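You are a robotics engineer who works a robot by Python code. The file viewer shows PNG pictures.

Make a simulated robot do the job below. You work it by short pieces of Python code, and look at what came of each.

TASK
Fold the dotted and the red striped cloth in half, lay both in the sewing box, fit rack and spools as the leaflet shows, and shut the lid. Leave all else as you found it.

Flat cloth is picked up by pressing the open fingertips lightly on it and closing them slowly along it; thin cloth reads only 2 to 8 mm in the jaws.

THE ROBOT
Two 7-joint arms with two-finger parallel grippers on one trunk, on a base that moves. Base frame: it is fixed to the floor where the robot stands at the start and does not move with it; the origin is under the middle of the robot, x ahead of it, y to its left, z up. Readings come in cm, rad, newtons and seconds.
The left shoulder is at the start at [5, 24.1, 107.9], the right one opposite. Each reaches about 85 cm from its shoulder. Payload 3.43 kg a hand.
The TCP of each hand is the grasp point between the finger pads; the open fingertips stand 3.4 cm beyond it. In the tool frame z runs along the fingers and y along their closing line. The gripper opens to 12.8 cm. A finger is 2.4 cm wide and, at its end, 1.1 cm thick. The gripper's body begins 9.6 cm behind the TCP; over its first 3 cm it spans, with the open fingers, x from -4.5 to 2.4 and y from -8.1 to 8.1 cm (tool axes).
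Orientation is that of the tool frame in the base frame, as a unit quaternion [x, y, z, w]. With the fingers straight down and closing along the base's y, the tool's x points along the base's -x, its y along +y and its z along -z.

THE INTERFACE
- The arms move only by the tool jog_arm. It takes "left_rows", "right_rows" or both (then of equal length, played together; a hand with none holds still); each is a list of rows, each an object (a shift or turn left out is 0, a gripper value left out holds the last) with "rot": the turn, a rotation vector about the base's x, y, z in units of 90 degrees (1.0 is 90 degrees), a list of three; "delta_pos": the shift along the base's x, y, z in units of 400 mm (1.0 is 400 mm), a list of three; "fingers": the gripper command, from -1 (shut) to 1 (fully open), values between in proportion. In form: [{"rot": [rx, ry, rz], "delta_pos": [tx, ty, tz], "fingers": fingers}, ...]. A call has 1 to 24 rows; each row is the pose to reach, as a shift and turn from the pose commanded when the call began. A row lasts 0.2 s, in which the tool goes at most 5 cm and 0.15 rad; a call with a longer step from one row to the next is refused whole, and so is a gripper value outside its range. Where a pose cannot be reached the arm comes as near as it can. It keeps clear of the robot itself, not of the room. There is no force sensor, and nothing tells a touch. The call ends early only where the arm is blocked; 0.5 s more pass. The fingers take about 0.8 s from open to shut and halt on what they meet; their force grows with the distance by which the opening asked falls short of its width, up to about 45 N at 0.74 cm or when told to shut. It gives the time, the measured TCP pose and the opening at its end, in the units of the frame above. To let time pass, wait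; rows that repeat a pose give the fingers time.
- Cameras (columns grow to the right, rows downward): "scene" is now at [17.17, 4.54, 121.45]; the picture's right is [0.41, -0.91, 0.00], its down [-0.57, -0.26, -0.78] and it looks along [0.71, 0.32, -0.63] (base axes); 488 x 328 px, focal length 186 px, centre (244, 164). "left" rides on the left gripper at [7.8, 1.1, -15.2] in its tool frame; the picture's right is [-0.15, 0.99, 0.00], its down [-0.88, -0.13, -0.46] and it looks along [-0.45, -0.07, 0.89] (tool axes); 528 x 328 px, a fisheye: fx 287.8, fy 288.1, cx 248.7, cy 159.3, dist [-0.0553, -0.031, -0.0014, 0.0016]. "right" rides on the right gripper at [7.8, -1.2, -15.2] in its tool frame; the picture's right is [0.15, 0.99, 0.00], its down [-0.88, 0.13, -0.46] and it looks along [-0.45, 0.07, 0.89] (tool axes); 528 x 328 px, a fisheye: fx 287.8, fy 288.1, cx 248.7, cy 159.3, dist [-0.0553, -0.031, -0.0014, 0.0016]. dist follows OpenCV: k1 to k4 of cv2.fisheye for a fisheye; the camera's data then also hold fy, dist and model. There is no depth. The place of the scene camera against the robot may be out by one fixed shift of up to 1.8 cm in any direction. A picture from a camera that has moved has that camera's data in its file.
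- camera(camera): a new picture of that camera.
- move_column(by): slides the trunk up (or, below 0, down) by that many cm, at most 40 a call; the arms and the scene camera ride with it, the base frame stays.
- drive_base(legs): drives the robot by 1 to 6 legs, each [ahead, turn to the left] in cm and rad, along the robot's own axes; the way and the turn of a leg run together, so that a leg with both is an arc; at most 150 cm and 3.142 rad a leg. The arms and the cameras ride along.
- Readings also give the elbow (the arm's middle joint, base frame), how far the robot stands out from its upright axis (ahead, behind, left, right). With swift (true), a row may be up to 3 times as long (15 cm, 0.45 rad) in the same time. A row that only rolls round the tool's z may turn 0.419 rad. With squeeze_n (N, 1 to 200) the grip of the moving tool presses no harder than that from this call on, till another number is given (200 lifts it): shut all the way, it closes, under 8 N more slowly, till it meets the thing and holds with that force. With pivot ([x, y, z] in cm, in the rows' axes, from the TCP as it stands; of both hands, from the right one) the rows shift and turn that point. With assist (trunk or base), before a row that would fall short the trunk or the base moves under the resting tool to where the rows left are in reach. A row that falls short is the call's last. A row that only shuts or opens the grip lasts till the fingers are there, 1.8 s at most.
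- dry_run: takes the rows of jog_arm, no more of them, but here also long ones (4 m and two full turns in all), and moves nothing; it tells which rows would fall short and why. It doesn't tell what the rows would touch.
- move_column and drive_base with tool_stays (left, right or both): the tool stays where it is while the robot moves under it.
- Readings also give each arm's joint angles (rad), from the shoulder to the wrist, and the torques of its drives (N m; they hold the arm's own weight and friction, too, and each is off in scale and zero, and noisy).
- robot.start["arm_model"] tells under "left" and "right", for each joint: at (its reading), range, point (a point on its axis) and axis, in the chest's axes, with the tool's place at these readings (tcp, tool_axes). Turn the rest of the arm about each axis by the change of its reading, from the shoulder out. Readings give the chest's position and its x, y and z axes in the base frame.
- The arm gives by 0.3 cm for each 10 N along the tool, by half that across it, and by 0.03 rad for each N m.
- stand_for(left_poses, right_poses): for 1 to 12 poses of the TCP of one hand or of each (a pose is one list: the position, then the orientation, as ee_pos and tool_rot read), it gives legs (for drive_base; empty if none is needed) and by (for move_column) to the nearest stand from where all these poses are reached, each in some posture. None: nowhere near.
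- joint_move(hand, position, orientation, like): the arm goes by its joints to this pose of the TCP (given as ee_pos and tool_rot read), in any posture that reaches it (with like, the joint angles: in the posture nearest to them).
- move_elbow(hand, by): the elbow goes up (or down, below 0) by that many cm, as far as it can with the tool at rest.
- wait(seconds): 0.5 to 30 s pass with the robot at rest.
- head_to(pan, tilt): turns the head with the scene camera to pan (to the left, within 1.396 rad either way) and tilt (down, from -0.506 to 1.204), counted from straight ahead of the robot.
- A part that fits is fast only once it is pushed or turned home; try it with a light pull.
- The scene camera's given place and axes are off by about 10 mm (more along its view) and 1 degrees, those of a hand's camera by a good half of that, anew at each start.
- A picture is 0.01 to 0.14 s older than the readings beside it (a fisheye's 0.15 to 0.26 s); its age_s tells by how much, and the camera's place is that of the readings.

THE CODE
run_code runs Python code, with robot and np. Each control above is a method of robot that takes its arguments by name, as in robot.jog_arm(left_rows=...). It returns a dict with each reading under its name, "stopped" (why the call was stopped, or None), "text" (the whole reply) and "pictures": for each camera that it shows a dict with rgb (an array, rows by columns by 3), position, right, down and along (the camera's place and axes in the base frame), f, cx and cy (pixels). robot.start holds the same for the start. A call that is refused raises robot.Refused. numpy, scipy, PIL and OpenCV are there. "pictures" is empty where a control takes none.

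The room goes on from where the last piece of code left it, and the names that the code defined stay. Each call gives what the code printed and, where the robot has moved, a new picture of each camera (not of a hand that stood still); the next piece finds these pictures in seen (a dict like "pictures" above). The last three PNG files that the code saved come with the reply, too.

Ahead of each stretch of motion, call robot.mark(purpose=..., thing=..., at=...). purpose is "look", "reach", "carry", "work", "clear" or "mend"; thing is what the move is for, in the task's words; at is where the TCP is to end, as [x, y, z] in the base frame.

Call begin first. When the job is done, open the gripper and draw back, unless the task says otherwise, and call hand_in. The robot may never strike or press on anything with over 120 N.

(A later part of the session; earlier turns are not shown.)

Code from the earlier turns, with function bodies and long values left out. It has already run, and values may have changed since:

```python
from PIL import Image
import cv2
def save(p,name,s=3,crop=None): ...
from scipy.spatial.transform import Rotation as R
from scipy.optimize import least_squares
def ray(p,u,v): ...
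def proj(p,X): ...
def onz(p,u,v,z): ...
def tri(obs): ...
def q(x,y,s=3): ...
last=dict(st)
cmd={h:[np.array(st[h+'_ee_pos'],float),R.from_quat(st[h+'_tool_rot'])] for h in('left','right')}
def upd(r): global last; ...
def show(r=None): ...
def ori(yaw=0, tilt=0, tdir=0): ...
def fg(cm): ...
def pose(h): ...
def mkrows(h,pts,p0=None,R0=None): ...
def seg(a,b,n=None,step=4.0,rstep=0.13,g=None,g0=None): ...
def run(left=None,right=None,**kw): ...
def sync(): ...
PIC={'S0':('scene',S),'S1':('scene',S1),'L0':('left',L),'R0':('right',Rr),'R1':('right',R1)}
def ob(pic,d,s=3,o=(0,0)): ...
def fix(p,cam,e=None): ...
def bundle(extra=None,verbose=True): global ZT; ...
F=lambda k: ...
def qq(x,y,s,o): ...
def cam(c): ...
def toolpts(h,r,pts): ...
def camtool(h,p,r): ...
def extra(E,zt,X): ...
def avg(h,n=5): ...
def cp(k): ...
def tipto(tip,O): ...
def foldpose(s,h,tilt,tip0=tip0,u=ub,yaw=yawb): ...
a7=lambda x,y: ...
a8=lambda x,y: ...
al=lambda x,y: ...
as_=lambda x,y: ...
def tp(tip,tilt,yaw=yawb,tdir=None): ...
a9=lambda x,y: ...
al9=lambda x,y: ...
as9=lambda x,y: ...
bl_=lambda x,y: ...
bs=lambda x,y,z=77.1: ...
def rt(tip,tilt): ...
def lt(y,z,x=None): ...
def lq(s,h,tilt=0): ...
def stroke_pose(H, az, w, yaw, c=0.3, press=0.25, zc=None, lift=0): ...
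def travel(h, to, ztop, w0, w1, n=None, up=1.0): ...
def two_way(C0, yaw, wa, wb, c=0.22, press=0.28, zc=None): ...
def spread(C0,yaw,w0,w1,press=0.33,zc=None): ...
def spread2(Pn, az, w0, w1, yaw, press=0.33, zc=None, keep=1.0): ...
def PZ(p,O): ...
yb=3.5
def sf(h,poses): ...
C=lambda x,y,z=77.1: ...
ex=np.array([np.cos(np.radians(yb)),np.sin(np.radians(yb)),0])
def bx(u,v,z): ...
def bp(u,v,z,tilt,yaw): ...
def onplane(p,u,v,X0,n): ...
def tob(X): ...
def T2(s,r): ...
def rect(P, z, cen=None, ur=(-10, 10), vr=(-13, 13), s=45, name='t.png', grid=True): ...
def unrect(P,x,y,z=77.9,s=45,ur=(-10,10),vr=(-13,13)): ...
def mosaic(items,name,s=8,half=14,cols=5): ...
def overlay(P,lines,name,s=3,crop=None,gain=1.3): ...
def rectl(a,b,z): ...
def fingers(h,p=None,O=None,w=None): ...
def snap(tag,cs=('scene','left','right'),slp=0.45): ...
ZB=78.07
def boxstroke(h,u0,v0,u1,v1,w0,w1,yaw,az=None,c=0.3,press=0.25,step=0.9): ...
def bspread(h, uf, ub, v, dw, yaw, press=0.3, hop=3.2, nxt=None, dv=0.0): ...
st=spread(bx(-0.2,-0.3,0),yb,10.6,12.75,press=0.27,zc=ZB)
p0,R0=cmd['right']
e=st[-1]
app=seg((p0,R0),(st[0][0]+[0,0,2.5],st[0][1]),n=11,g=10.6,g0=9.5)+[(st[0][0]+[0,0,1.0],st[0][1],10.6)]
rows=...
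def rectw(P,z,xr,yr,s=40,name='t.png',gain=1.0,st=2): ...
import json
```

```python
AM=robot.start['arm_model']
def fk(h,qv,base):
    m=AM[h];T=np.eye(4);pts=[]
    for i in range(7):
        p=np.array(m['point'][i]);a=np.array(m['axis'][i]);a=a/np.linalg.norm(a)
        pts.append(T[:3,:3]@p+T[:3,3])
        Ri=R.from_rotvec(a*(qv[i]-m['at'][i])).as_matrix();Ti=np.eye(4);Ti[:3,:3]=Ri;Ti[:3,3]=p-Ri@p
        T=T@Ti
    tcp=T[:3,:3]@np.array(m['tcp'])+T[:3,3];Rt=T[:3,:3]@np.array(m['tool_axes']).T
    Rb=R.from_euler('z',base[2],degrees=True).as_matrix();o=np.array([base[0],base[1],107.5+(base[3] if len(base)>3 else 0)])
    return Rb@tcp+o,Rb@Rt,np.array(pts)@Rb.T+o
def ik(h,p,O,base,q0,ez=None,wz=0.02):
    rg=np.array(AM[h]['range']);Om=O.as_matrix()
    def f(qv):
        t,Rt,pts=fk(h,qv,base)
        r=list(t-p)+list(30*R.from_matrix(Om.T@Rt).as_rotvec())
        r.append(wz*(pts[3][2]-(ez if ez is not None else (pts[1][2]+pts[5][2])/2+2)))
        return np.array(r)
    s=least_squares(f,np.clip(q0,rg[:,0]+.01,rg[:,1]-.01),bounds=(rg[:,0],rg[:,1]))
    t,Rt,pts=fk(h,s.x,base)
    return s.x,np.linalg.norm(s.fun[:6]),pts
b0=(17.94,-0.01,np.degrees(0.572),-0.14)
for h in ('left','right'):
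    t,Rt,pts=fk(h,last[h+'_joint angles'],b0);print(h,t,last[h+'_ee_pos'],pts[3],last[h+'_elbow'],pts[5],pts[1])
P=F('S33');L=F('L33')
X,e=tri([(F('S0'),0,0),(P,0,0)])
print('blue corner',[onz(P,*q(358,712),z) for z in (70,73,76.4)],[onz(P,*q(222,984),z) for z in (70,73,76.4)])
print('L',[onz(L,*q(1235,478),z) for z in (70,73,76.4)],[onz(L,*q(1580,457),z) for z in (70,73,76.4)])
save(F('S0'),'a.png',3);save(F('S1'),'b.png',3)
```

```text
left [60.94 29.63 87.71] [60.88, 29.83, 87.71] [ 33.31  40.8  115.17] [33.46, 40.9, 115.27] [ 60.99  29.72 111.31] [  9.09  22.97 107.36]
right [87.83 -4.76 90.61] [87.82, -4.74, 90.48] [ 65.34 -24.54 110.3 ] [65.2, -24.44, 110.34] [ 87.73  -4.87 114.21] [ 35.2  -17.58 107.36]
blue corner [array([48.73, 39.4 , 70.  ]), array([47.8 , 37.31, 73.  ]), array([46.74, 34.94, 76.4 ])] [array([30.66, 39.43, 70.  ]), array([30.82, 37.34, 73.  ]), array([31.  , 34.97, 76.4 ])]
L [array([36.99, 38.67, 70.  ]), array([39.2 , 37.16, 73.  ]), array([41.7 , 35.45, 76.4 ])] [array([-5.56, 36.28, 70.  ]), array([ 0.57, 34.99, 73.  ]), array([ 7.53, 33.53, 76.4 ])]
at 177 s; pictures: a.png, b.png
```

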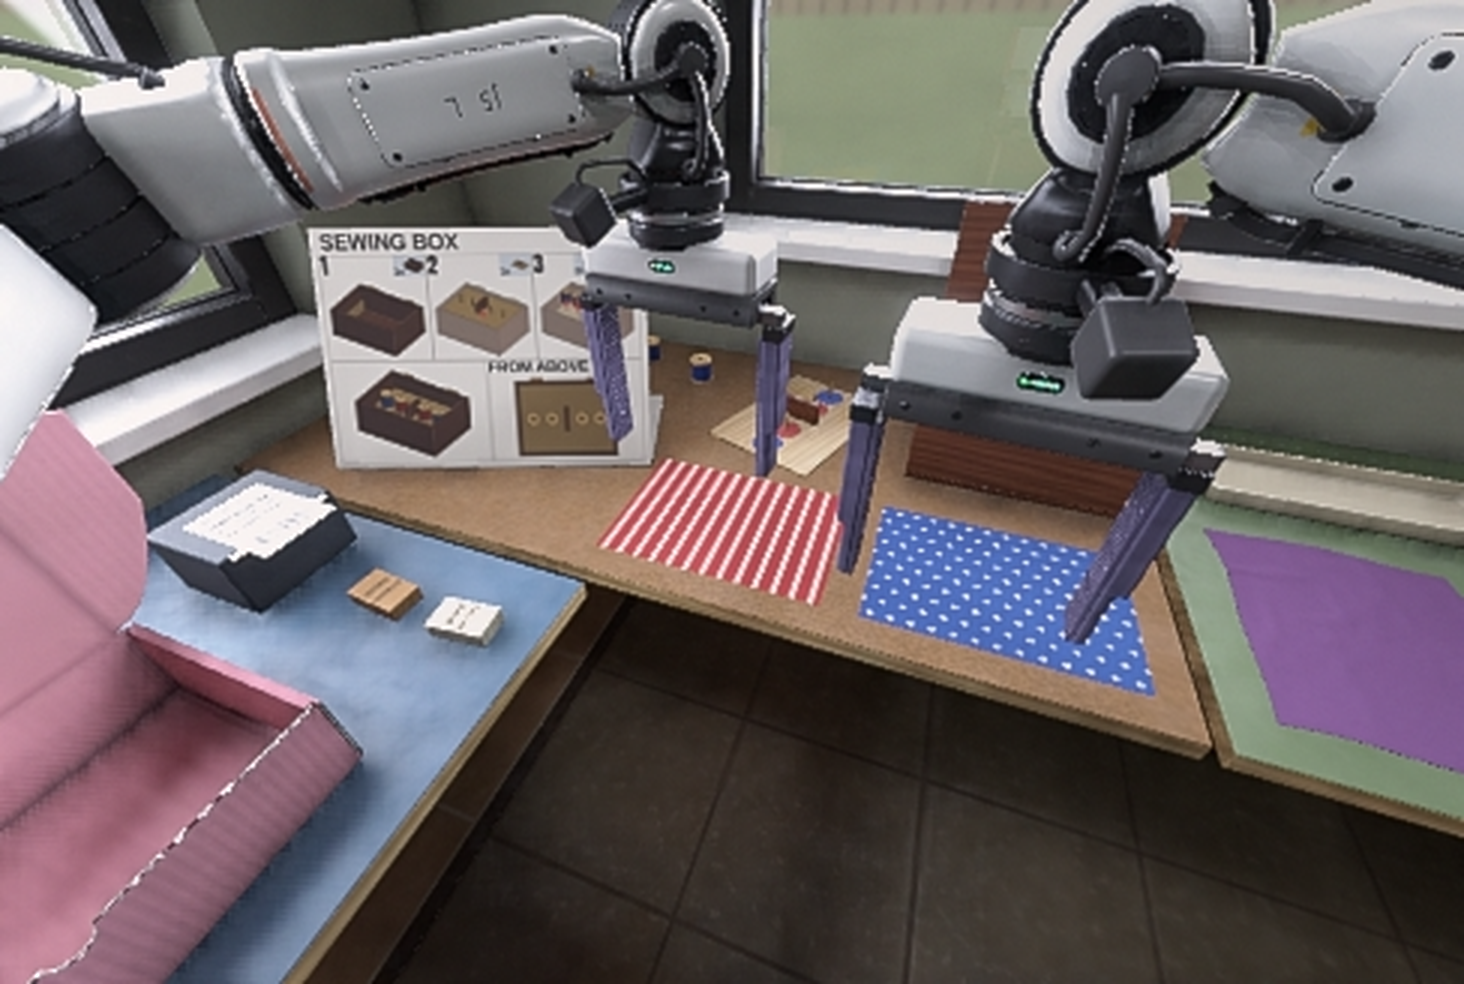

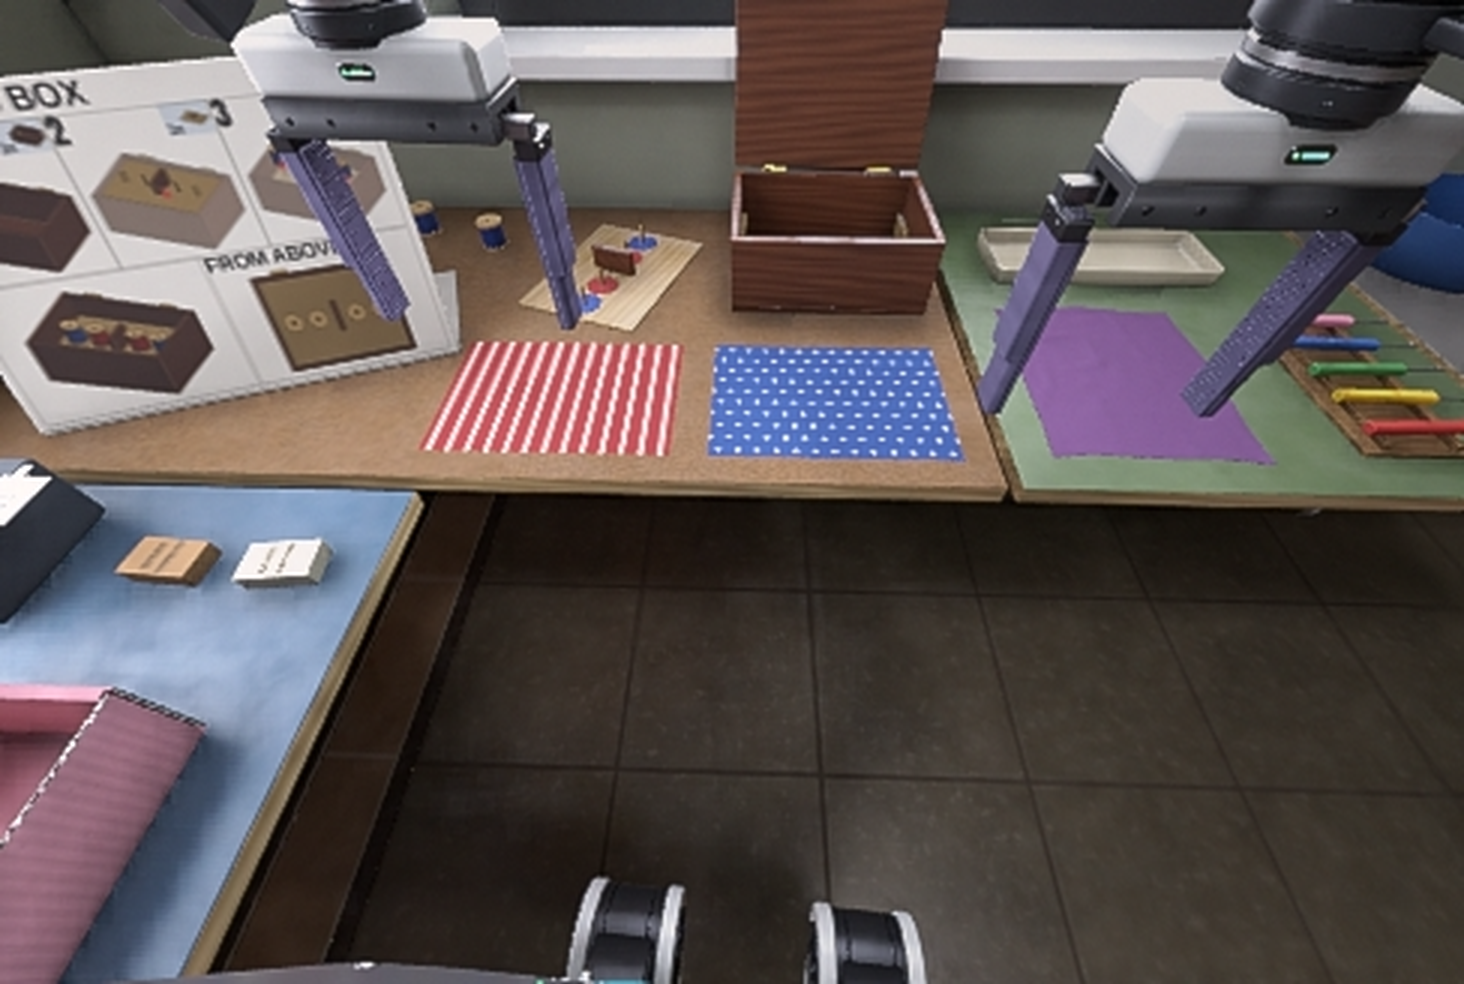

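```python
def PQ(p,O): return list(map(float,p))+list(map(float,O.as_quat()))
def TP(tip,yaw,tilt=0,tdir=0):
    O=ori(yaw,tilt,tdir);return tipto(tip,O),O
def sf2(**kw):
    r=robot.stand_for(**kw)
    if r.get('legs') is None: return None
    x,y,t=last['robot x, y, heading']
    for a,b in r['legs']:
        x+=a*np.cos(t+b/2);y+=a*np.sin(t+b/2);t+=b
    return np.round([x,y,np.degrees(t),r['by']],1),r['legs']
far=lambda tl,z=78.3: PQ(*TP([90.12,78.21,z],48,tl,48))
peg=lambda v,tl: PQ(*TP(bx(0,v,83),yb,tl,yb))
for tl in (0,8,15,22):
    print(tl,'far',sf2(left_poses=[far(tl)]))
    print(tl,'peg-8',sf2(left_poses=[peg(-8.2,tl)]))
    print(tl,'both',sf2(left_poses=[far(tl),peg(-8.2,tl)]))
    print(tl,'both3.6',sf2(left_poses=[far(tl),peg(-3.6,tl)]))
# which hand pictures look back at the robot
for k in PIC:
    if k[0] in 'LR':
        P=F(k)
        if P['along'][0]<-0.2: print(k,np.round(P['position']),np.round(P['along'],2))
```

```text
0 far None
0 peg-8 (array([ 38.4, -32. ,   2.8,   0. ]), [[0.0, -1.571], [37.5, 0.0], [0.0, 1.047]])
0 both None
0 both3.6 None
8 far None
8 peg-8 (array([ 26.2, -13. , -27.2,   0. ]), [[0.0, -1.571], [15.0, 0.0], [0.0, 0.524]])
8 both None
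8 both3.6 None
15 far (array([37. , 11.7,  2.8,  0. ]), [[22.5, 0.0], [0.0, -0.524]])
15 peg-8 (array([ 36.6, -15.3,   2.8,   0. ]), [[0.0, -1.25], [23.72, 0.0], [0.0, 0.726]])
15 both None
15 both3.6 None
22 far (array([37. , 11.7,  2.8,  0. ]), [[22.5, 0.0], [0.0, -0.524]])
22 peg-8 (array([ 36.6, -15.3,   2.8,   0. ]), [[0.0, -1.25], [23.72, 0.0], [0.0, 0.726]])
22 both (array([ 30.7,   7.7, -27.2,   0. ]), [[15.0, 0.0], [0.0, -1.047]])
22 both3.6 (array([ 30.7,   7.7, -27.2,   0. ]), [[15.0, 0.0], [0.0, -1.047]])
at 177 s; pictures: scene
```

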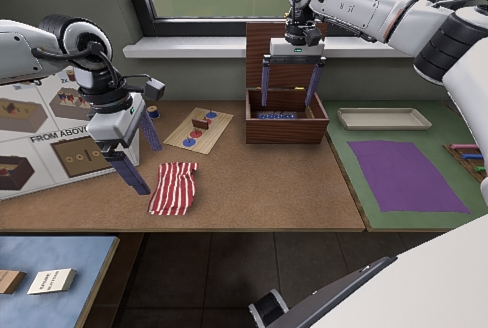

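```python
def pair(M,az,sep,lean,ztip,tilt=0.0):
    # M midpoint of the two fingertip pairs, az: direction left->right hand; tilt: fingers lean toward az+90
    d=np.array([np.cos(np.radians(az)),np.sin(np.radians(az)),0])
    T=R.from_rotvec(d*np.radians(tilt))
    OL=T*ori(az,lean,az);OR=T*ori(az-180,lean,az+180)
    c=np.array([M[0],M[1],ztip])
    return (tipto(c-d*sep/2,OL),OL),(tipto(c+d*sep/2,OR),OR)
MR=np.array([61.5,27.75]);AZ=9.3;SEP=10.6;LEAN=7
gl,gr=pair(MR,AZ,SEP,LEAN,80.5)
def turnpath(h,p1,O1,n,rv=None,g0=None,g1=None,zf=None,ease=None):
    p0,R0=cmd[h]
    if rv is None: rv=(O1*R0.inv()).as_rotvec()
    out=[]
    for i in range(1,n+1):
        t=i/n;s=t if ease is None else ease(t)
        p=p0+(p1-p0)*s
        if zf: p[2]=zf(t)
        out.append((p,R.from_rotvec(rv*t)*R0,None if g1 is None else g0+(g1-g0)*t))
    return out
# right: yaw 3.5 -> -170.7, lean grows on the way
p0=cmd['right'][0];n=22;RR=[]
for i in range(1,n+1):
    t=i/n;s=3*t*t-2*t**3
    O=ori(yb+(AZ-180-yb)*t,LEAN*t,AZ+180)
    p=p0+(gr[0]-p0)*s+np.array([3.0,0,0])*np.sin(np.pi*t)**2*t
    p[2]=np.interp(t,[0,.12,.55,1],[p0[2],93,93,gr[0][2]+1.5])
    RR.append((p,O,12.8+(3.0-12.8)*t))
p0=cmd['left'][0];LL=[]
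for i in range(1,n+1):
    t=min(1,i/14);s=3*t*t-2*t**3
    LL.append((p0+(gl[0]+[0,0,1.5]-p0)*s,ori(99.7+(AZ-99.7)*t,LEAN*t,AZ),12.8+(3.0-12.8)*t))
print(cmd['left'][1].as_euler('zyx',degrees=True),ori(99.7).as_euler('zyx',degrees=True))
print(robot.dry_run(left_rows=mkrows('left',LL),right_rows=mkrows('right',RR))['text'][:800])
g2=pair(MR,AZ,SEP,LEAN,76.9);c2=pair([56.9,18.6],-41.5,SEP,LEAN,95)
for nm,pp in (('grasp',g2),('carry',c2)):
    print(nm,robot.dry_run(left_rows=mkrows('left',[LL[10],LL[-1],(*pp[0],None)]),right_rows=mkrows('right',[RR[10],RR[-1],(*pp[1],None)]))['text'][:800])
for h,pp,q0 in (('left',g2[0],last['left_joint angles']),('right',g2[1],[1.6,.3,-1.6,.8,-1.5,1.5,1.0])):
    qv,e,pts=ik(h,*pp,b0,q0);print(h,qv,e,pts[3],pts[5])
```

```text
[ 80.51   0.01 179.84] [  80.3    0.  -180. ]
every row is in reach
grasp every row is in reach
carry right hand would fall short: row 3 (row 3: joint 7 at its end (1 is at the shoulder); short by 2.9 cm and 0.785 rad; another posture of the arm reaches the last pose; with assist the robot looks for a place from which the rows are in reach)
left [ 1.59  0.31 -1.7   1.66 -1.67  1.37 -2.19] 1.9266459267205216e-11 [ 30.3   45.67 107.53] [ 53.02  26.36 103.7 ]
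right [ 1.59 -0.01 -1.8   0.74 -1.27  1.48  1.12] 1.622280945099728e-13 [ 60.09   1.01 107.53] [ 69.98  29.14 103.7 ]
at 177 s; pictures: scene
```

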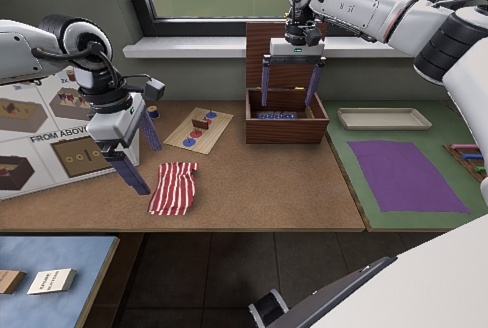

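```python
for k in PIC:
    if k[0] in 'LR' and int(''.join(c for c in k if c.isdigit()))<16:
        P=PIC[k][1];sg=1 if k[0]=='L' else -1
        Mt=np.array([[-0.15*sg,0.99,0],[-0.88,-0.13*sg,-0.46],[-0.45,-0.07*sg,0.89]]).T
        Mw=np.stack([P['right'],P['down'],P['along']],1);Rt=Mw@np.linalg.inv(Mt)
        tcp=np.array(P['position'])-Rt@np.array([7.8,1.1*sg,-15.2])
        print(k,np.round(tcp,1),'z',np.round(Rt[:,2],2),'y',np.round(Rt[:,1],2))
def pair(M,az,sep,ll,lr,ztip,tilt=0.0):
    d=np.array([np.cos(np.radians(az)),np.sin(np.radians(az)),0])
    T=R.from_rotvec(d*np.radians(tilt))
    OL=T*ori(az+180,ll,az);OR=T*ori(az-180,lr,az+180)
    c=np.array([M[0],M[1],ztip])
    return (tipto(c-d*sep/2+[0,0,1.1*np.sin(np.radians(ll))*.85],OL),OL),(tipto(c+d*sep/2+[0,0,1.1*np.sin(np.radians(lr))*.85],OR),OR)
for ll,lr in ((10,7),(14,7),(17,7),(20,7),(14,10),(24,7)):
    g2=pair(MR,AZ,11.0,ll,lr,76.8);g1=pair(MR,AZ,11.0,ll,lr,82)
    print(ll,lr,robot.dry_run(left_rows=mkrows('left',[(*g1[0],3.0),(*g1[0],3.0),(*g2[0],3.0)]),right_rows=mkrows('right',[RR[10],(*g1[1],3.0),(*g2[1],3.0)]))['text'][:500])
```

```text
L0 [51.7 24.2 97.3] z [ 0.  0. -1.] y [-0.01  1.    0.  ]
R0 [44.1  1.  97.3] z [-0. -0. -1.] y [0. 1. 0.]
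R1 [ 46.1 -20.4  97. ] z [-0. -0. -1.] y [-0.06  1.    0.  ]
L2 [69.8 24.1 97.2] z [ 0.  0. -1.] y [-0.  1.  0.]
R2 [ 64.  -20.4  96.8] z [-0.  0. -1.] y [-0.06  1.    0.  ]
R3 [ 64.2 -15.3  82.9] z [ 0. -0. -1.] y [-0.06  1.   -0.  ]
R4 [ 64.7 -14.8  80.5] z [ 0.  0. -1.] y [-0.06  1.    0.  ]
R5 [63.9 -5.4 89.1] z [ 0.02 -0.39 -0.92] y [-0.06  0.92 -0.39]
L6 [60.7 39.2 97.3] z [-0.01  0.   -1.  ] y [-0.07  1.   -0.  ]
R6 [63.6  1.6 82.4] z [ 0.04 -0.52 -0.85] y [-0.06  0.85 -0.51]
L7 [60.7 39.2 97.3] z [-0.  0. -1.] y [-0.07  1.   -0.  ]
R7 [63.4  2.1 82.9] z [ 0.03 -0.45 -0.89] y [-0.06  0.89 -0.45]
L8 [60.7 39.2 97.3] z [-0.01  0.   -1.  ] y [-0.07  1.   -0.  ]
R8 [63.1  8.6 87.8] z [-0. -0. -1.] y [-0.06  1.   -0.  ]
L9 [60.7 39.2 97.3] z [-0.  0. -1.] y [-0.07  1.   -0.  ]
R9 [69.6  1.1 83.6] z [-0.   -0.01 -1.  ] y [-0.06  1.   -0.  ]
L10 [60.7 39.2 97.3] z [-0.  0. -1.] y [-0.07  1.   -0.  ]
R10 [71.3  4.9 82.6] z [ 0.01 -0.22 -0.97] y [-0.06  0.97 -0.22]
L11 [60.7 39.2 97.3] z [-0.  0. -1.] y [-0.07  1.   -0.  ]
R11 [69.2 -0.5 83.3] z [-0.    0.04 -1.  ] y [-0.06  1.    0.04]
L12 [63.5  2.4 84. ] z [-0.01  0.07 -1.  ] y [-0.07  0.99  0.07]
R12 [63.9 -6.6 80.7] z [-0.04  0.67 -0.74] y [-0.05  0.74  0.67]
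L13 [63.3  6.1 81.1] z [-0.01  0.07 -1.  ] y [-0.07  0.99  0.07]
R13 [63.8 -6.7 80.4] z [-0.05  0.67 -0.74] y [-0.04  0.74  0.68]
L14 [63.1  8.8 80.9] z [-0.01  0.07 -1.  ] y [-0.07  0.99  0.07]
R14 [63.9 -6.6 80.4] z [-0.04  0.67 -0.74] y [-0.05  0.73  0.68]
L15 [61.9 25.5 83. ] z [ 0.  0. -1.] y [-0.07  1.   -0.  ]
R15 [ 64.1 -11.   86.7] z [-0.03  0.38 -0.92] y [-0.05  0.92  0.38]
10 7 every row is in reach
14 7 every row is in reach
17 7 every row is in reach
20 7 every row is in reach
14 10 every row is in reach
24 7 every row is in reach
at 177 s; pictures: scene
```

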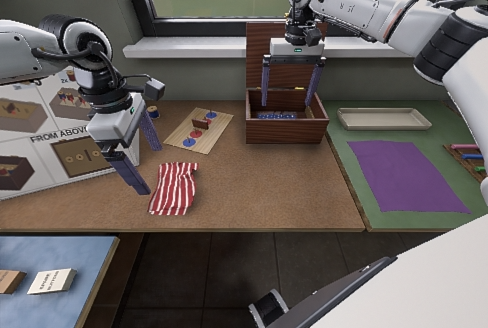

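```python
from scipy.spatial import cKDTree
def boxpts(lo,hi,st=0.8):
    ax=[np.linspace(a,b,max(2,int(np.ceil((b-a)/st))+1)) for a,b in zip(lo,hi)]
    G=np.stack(np.meshgrid(*ax,indexing='ij'),-1).reshape(-1,3)
    m=np.any(np.isclose(G,lo)|np.isclose(G,hi),1);return G[m]
def cylpts(r,z0,z1): return np.array([[r*np.cos(a),r*np.sin(a),z] for a in np.linspace(0,2*np.pi,30,endpoint=False) for z in np.arange(z0,z1+.1,1)])
def handpts(h,p,O,w=0):
    sg=1 if h=='left' else -1
    L=[boxpts([-2.6,-6.9,-15.5],[2.6,6.9,-9.6]),boxpts([-4.6,-3,-17],[-2,3,-9.6]),cylpts(4,-21,-15),cylpts(6,-28,-20),boxpts([5.8,sg*1.1-2.2,-19.5],[10.4,sg*1.1+2.2,-14])]
    for s in(-1,1):
        a,b=sorted((s*w/2,s*(w/2+1.1)));L.append(boxpts([-1.2,a,0],[1.2,b,3.4]))
        a,b=sorted((s*w/2,s*(w/2+1.9)));L.append(boxpts([-1.2,a,-10.5],[1.2,b,0]))
    return p+O.apply(np.vstack(L))
def gap(l,r): return cKDTree(handpts('left',l[0],l[1],l[2] or 0)).query(handpts('right',r[0],r[1],r[2] or 0))[0].min()
SEP=11.0;LL_,LR_=11,7;MR=np.array([61.45,27.75])
gl,gr=pair(MR,AZ,SEP,LL_,LR_,80.3)
sm=lambda t:3*t*t-2*t**3
p0=cmd['right'][0];n=24;RR=[]
for i in range(1,n+1):
    t=i/n;s=sm(t);tr=min(1,i/21)
    O=ori(yb+(AZ-180-yb)*tr,LR_*tr,AZ+180)
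    p=p0+(gr[0]-p0)*s+np.array([1,0,0])*np.interp(t,[0,.4,.75,.88,1],[0,0,3.5,2.2,0])
    p[2]=np.interp(t,[0,.12,.5,.85,1],[p0[2],93,93,gr[0][2]+2.2,gr[0][2]])
    RR.append((p,O,12.8+(3.0-12.8)*tr))
p0=cmd['left'][0];LL=[]
for i in range(1,n+1):
    t=min(1,i/14);s=sm(t)
    LL.append((p0+(gl[0]-p0)*s,ori(99.7+(AZ+180-99.7)*t,LL_*t,AZ),12.8+(3.0-12.8)*t))
print(np.round([gap(l,r) for l,r in zip(LL,RR)],1))
def steps(h,rows):
    P=[cmd[h]]+[(r[0],r[1]) for r in rows]
    return max(np.linalg.norm(P[i+1][0]-P[i][0]) for i in range(len(rows))),max((P[i+1][1]*P[i][1].inv()).magnitude() for i in range(len(rows)))
print(steps('left',LL),steps('right',RR))
print(robot.dry_run(left_rows=mkrows('left',LL),right_rows=mkrows('right',RR))['text'][:800])
print(np.round([r[0] for r in RR],1))
```

```text
[25.9 24.3 22.7 21.1 19.7 18.3 16.3 14.8 13.8 13.6 13.6 11.9 10.6  9.6  8.   6.2  5.6  6.2  5.3  4.8  4.4  3.5  2.6  1.9]
(np.float64(0.7670570779564674), 0.1161563503883212) (np.float64(2.4039152337679135), 0.14489585540252575)
every row is in reach
[[87.5 -4.6 91.5]
 [87.2 -4.1 92.3]
 [86.8 -3.3 93. ]
 [86.1 -2.3 93. ]
 [85.3 -1.  93. ]
 [84.5  0.5 93. ]
 [83.4  2.1 93. ]
 [82.4  3.9 93. ]
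 [81.2  5.8 93. ]
 [80.1  7.8 93. ]
 [79.3  9.9 93. ]
 [78.5 12.  93. ]
 [77.6 14.1 92.2]
 [76.8 16.1 91.3]
 [76.  18.1 90.5]
 [75.2 20.  89.7]
 [74.6 21.8 88.8]
 [74.  23.5 88. ]
 [72.7 25.  87.2]
 [71.5 26.2 86.3]
 [70.4 27.3 85.6]
 [69.2 28.  85. ]
 [68.2 28.5 84.4]
 [67.3 28.7 83.8]]
at 177 s; pictures: scene
```

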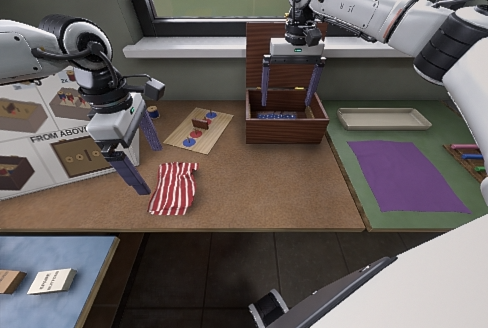

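```python
LL_=14
gl,gr=pair(MR,AZ,SEP,LL_,LR_,80.3)
p0=cmd['left'][0];LL=[]
for i in range(1,n+1):
    t=min(1,i/16);s=sm(t)
    LL.append((p0+(gl[0]-p0)*s,ori(99.7+(AZ+180-99.7)*t,LL_*t,AZ),12.8+(3.0-12.8)*t))
print(np.round([gap(l,r) for l,r in zip(LL,RR)],1)[-6:])
robot.mark(purpose='reach',thing='red striped cloth',at=gr[0].tolist())
run(left=LL,right=RR); show()
snap('48')
save(F('R48'),'r.png',3);save(F('L48'),'l.png',3);save(F('S48'),'s.png',3)
```

```text
[6.3 5.8 5.5 4.5 3.6 2.9]
t 182.6 stopped None base [18.09, -0.43, 0.572] chest [17.89, -0.02, 107.25]
left [55.35, 26.97, 83.85] z [ 0.24  0.04 -0.97] y [ 0.16 -0.99  0.  ] open 3.0 q [2.018, 0.271, -2.1, 1.813, -1.445, 0.972, 1.051] elb [29.03, 43.76, 119.63] tq [11.91, 1.28, 6.23, -1.96, -0.2, -0.16, 0.1]
right [67.35, 28.76, 83.61] z [-0.12 -0.02 -0.99] y [ 0.16 -0.99  0.  ] open 3.02 q [1.587, -0.002, -1.625, 0.717, -1.407, 1.604, 1.129] elb [59.98, 1.21, 107.88] tq [18.29, 0.35, 4.32, 0.39, 0.12, 0.03, 0.1]
at 183 s; pictures: scene, right, left, r.png, l.png, s.png
```

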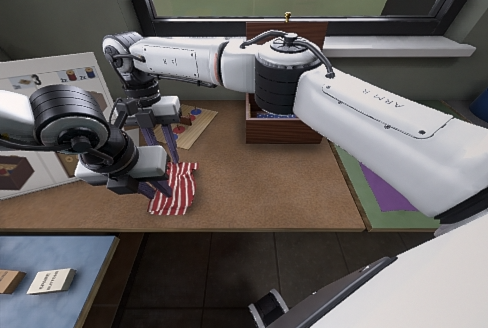

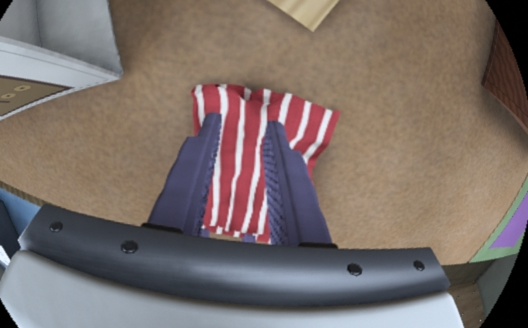

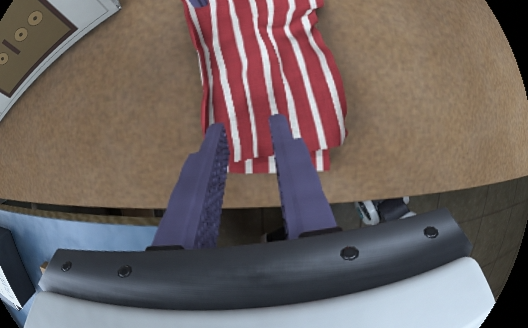

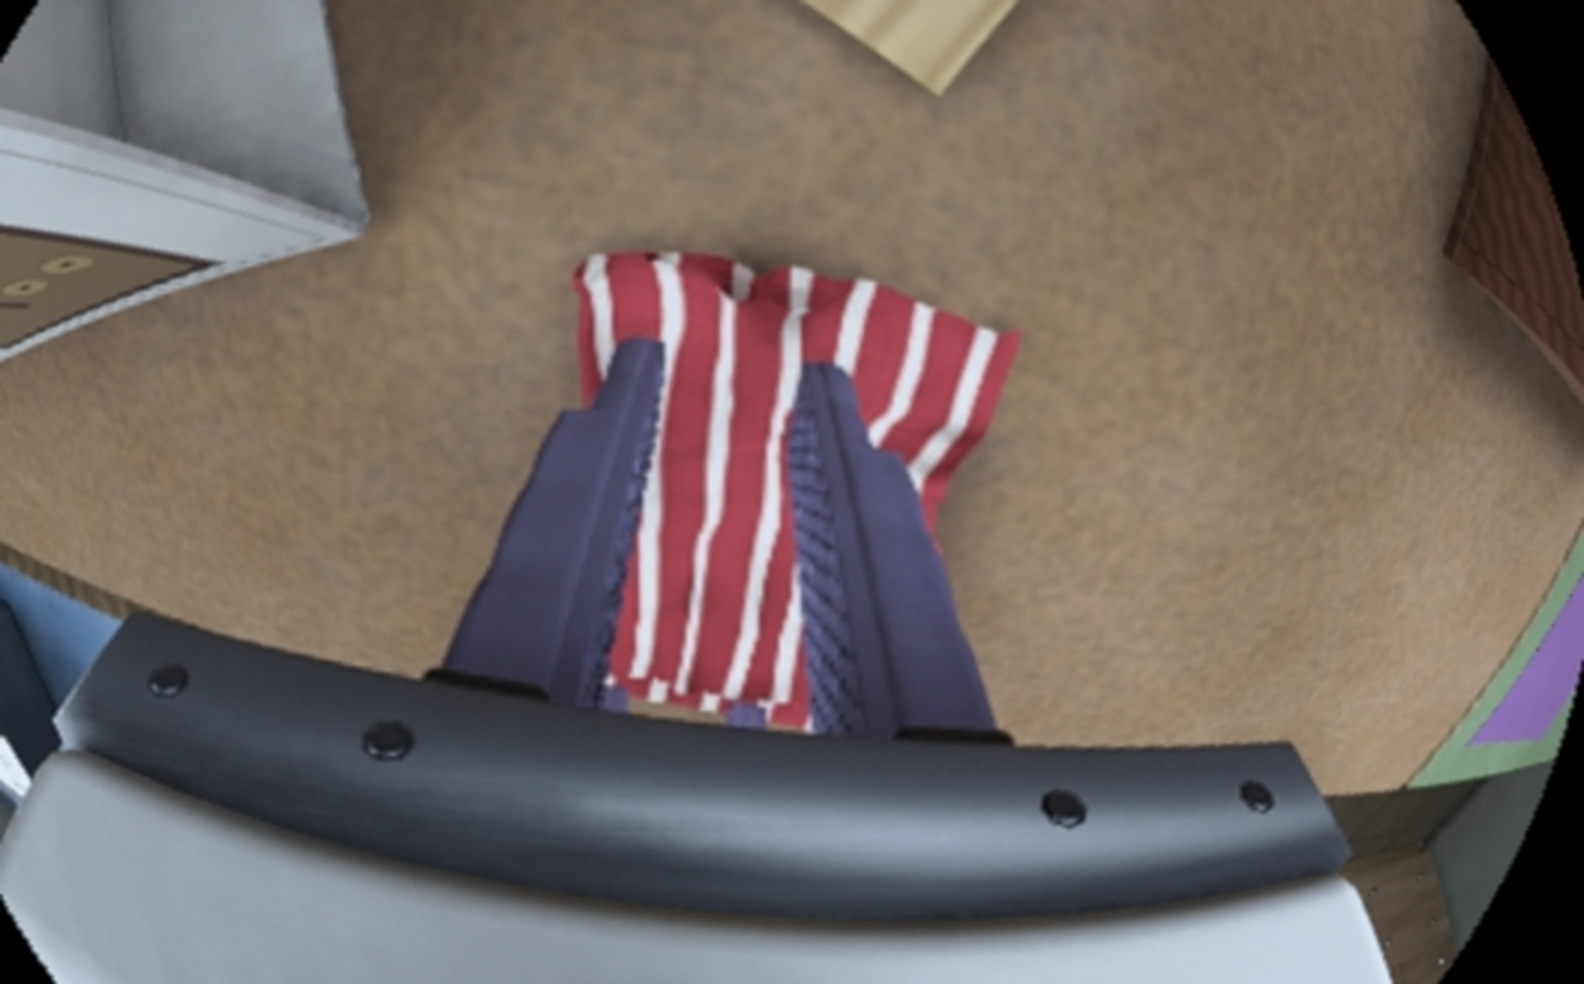

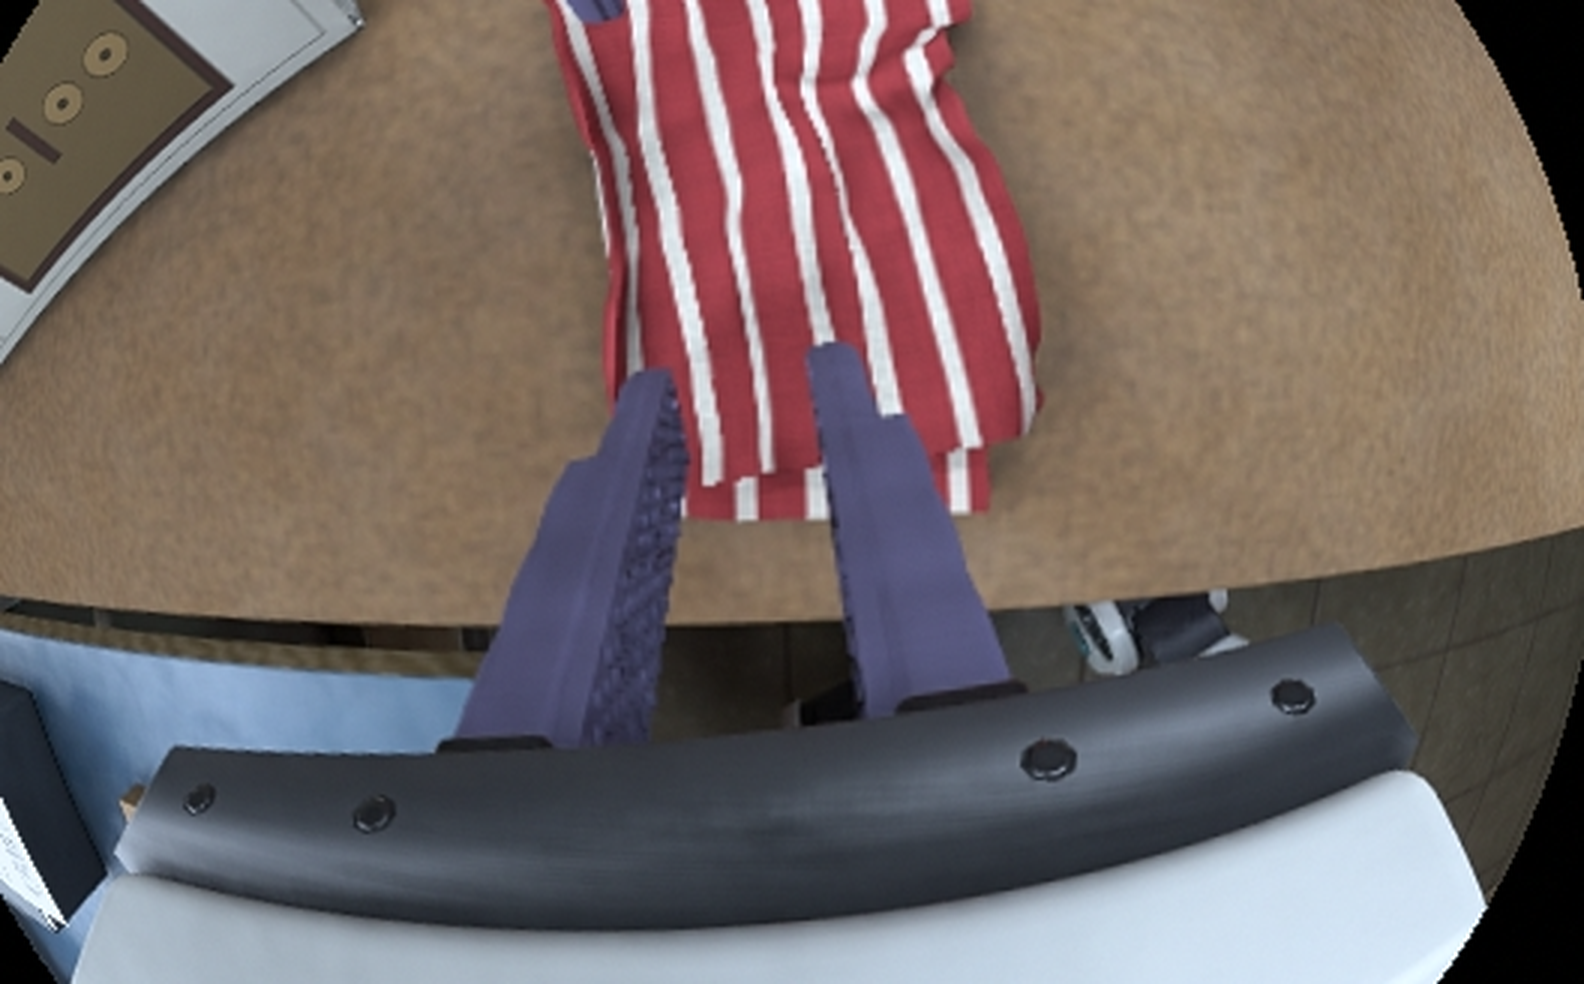

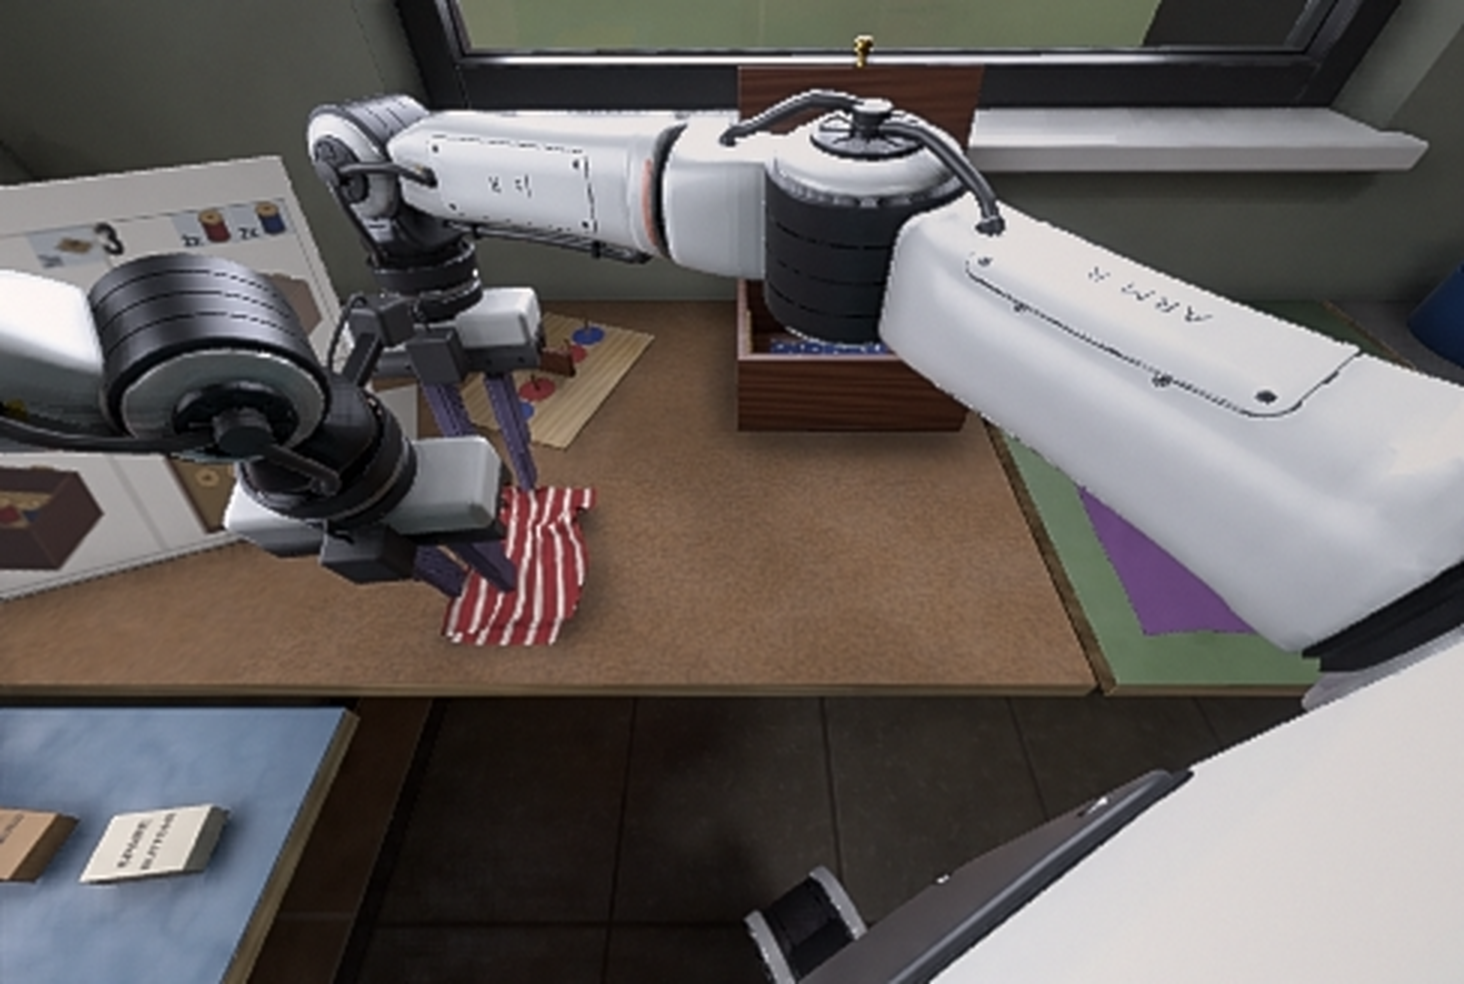

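```python
def prow(M,az,z,w,tilt=0,sep=None,ll=None,lr=None):
    a,b=pair(M,az,sep or SEP,LL_ if ll is None else ll,LR_ if lr is None else lr,z,tilt);return (*a,w),(*b,w)
def run2(P,**kw): return run(left=[p[0] for p in P],right=[p[1] for p in P],**kw)
P=[prow(MR,AZ,z,3.0) for z in (78.6,77.4,76.8,76.8)]
run2(P); show(); print(cmd['left'][0],cmd['right'][0])
P=[prow(MR,AZ,76.8,w) for w in (2.55,2.1,1.65,1.2,0.75,0.3,0,0,0)]
P+=[prow(MR,AZ,z,0) for z in (77.4,78.6,80.2,82,83.5)]
robot.mark(purpose='carry',thing='red striped cloth',at=bx(0,0,82).tolist())
run2(P); show()
snap('49')
save(F('R49'),'r.png',3);save(F('L49'),'l.png',3);save(F('S49'),'s.png',6,(100,100,250,230))
```

```text
t 183.6 stopped None base [18.09, -0.43, 0.572] chest [17.84, -0.16, 107.36]
left [55.4, 26.98, 80.68] z [ 0.25  0.04 -0.97] y [ 0.16 -0.99 -0.  ] open 3.0 q [1.958, 0.248, -2.14, 1.806, -1.524, 0.922, 1.098] elb [29.74, 43.7, 117.9] tq [11.16, 1.46, 4.3, -0.54, 0.02, -0.19, 0.12]
right [67.35, 28.83, 80.59] z [-0.12 -0.02 -0.99] y [ 0.16 -0.99  0.  ] open 3.01 q [1.536, -0.012, -1.642, 0.698, -1.426, 1.553, 1.115] elb [59.96, 1.19, 106.18] tq [12.96, 1.88, 2.44, 0.66, -0.27, -0.32, 0.05]
[55.21 26.73 80.33] [67.29 28.71 80.29]
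t 189.2 stopped None base [18.09, -0.43, 0.572] chest [17.93, 0.06, 107.35]
left [55.44, 26.78, 87.15] z [ 0.24  0.04 -0.97] y [ 0.16 -0.99  0.  ] open 0.18 q [2.065, 0.288, -2.051, 1.806, -1.374, 1.035, 1.007] elb [28.05, 43.49, 120.86] tq [11.77, 1.11, 5.48, -2.04, -0.26, -0.24, 0.12]
right [67.33, 28.78, 86.86] z [-0.12 -0.02 -0.99] y [ 0.16 -0.99  0.  ] open 0.19 q [1.637, -0.009, -1.606, 0.705, -1.389, 1.655, 1.131] elb [60.0, 1.35, 109.32] tq [17.66, 0.55, 4.19, 0.12, 0.12, 0.15, 0.04]
at 191 s; pictures: scene, right, left, r.png, l.png, s.png
```

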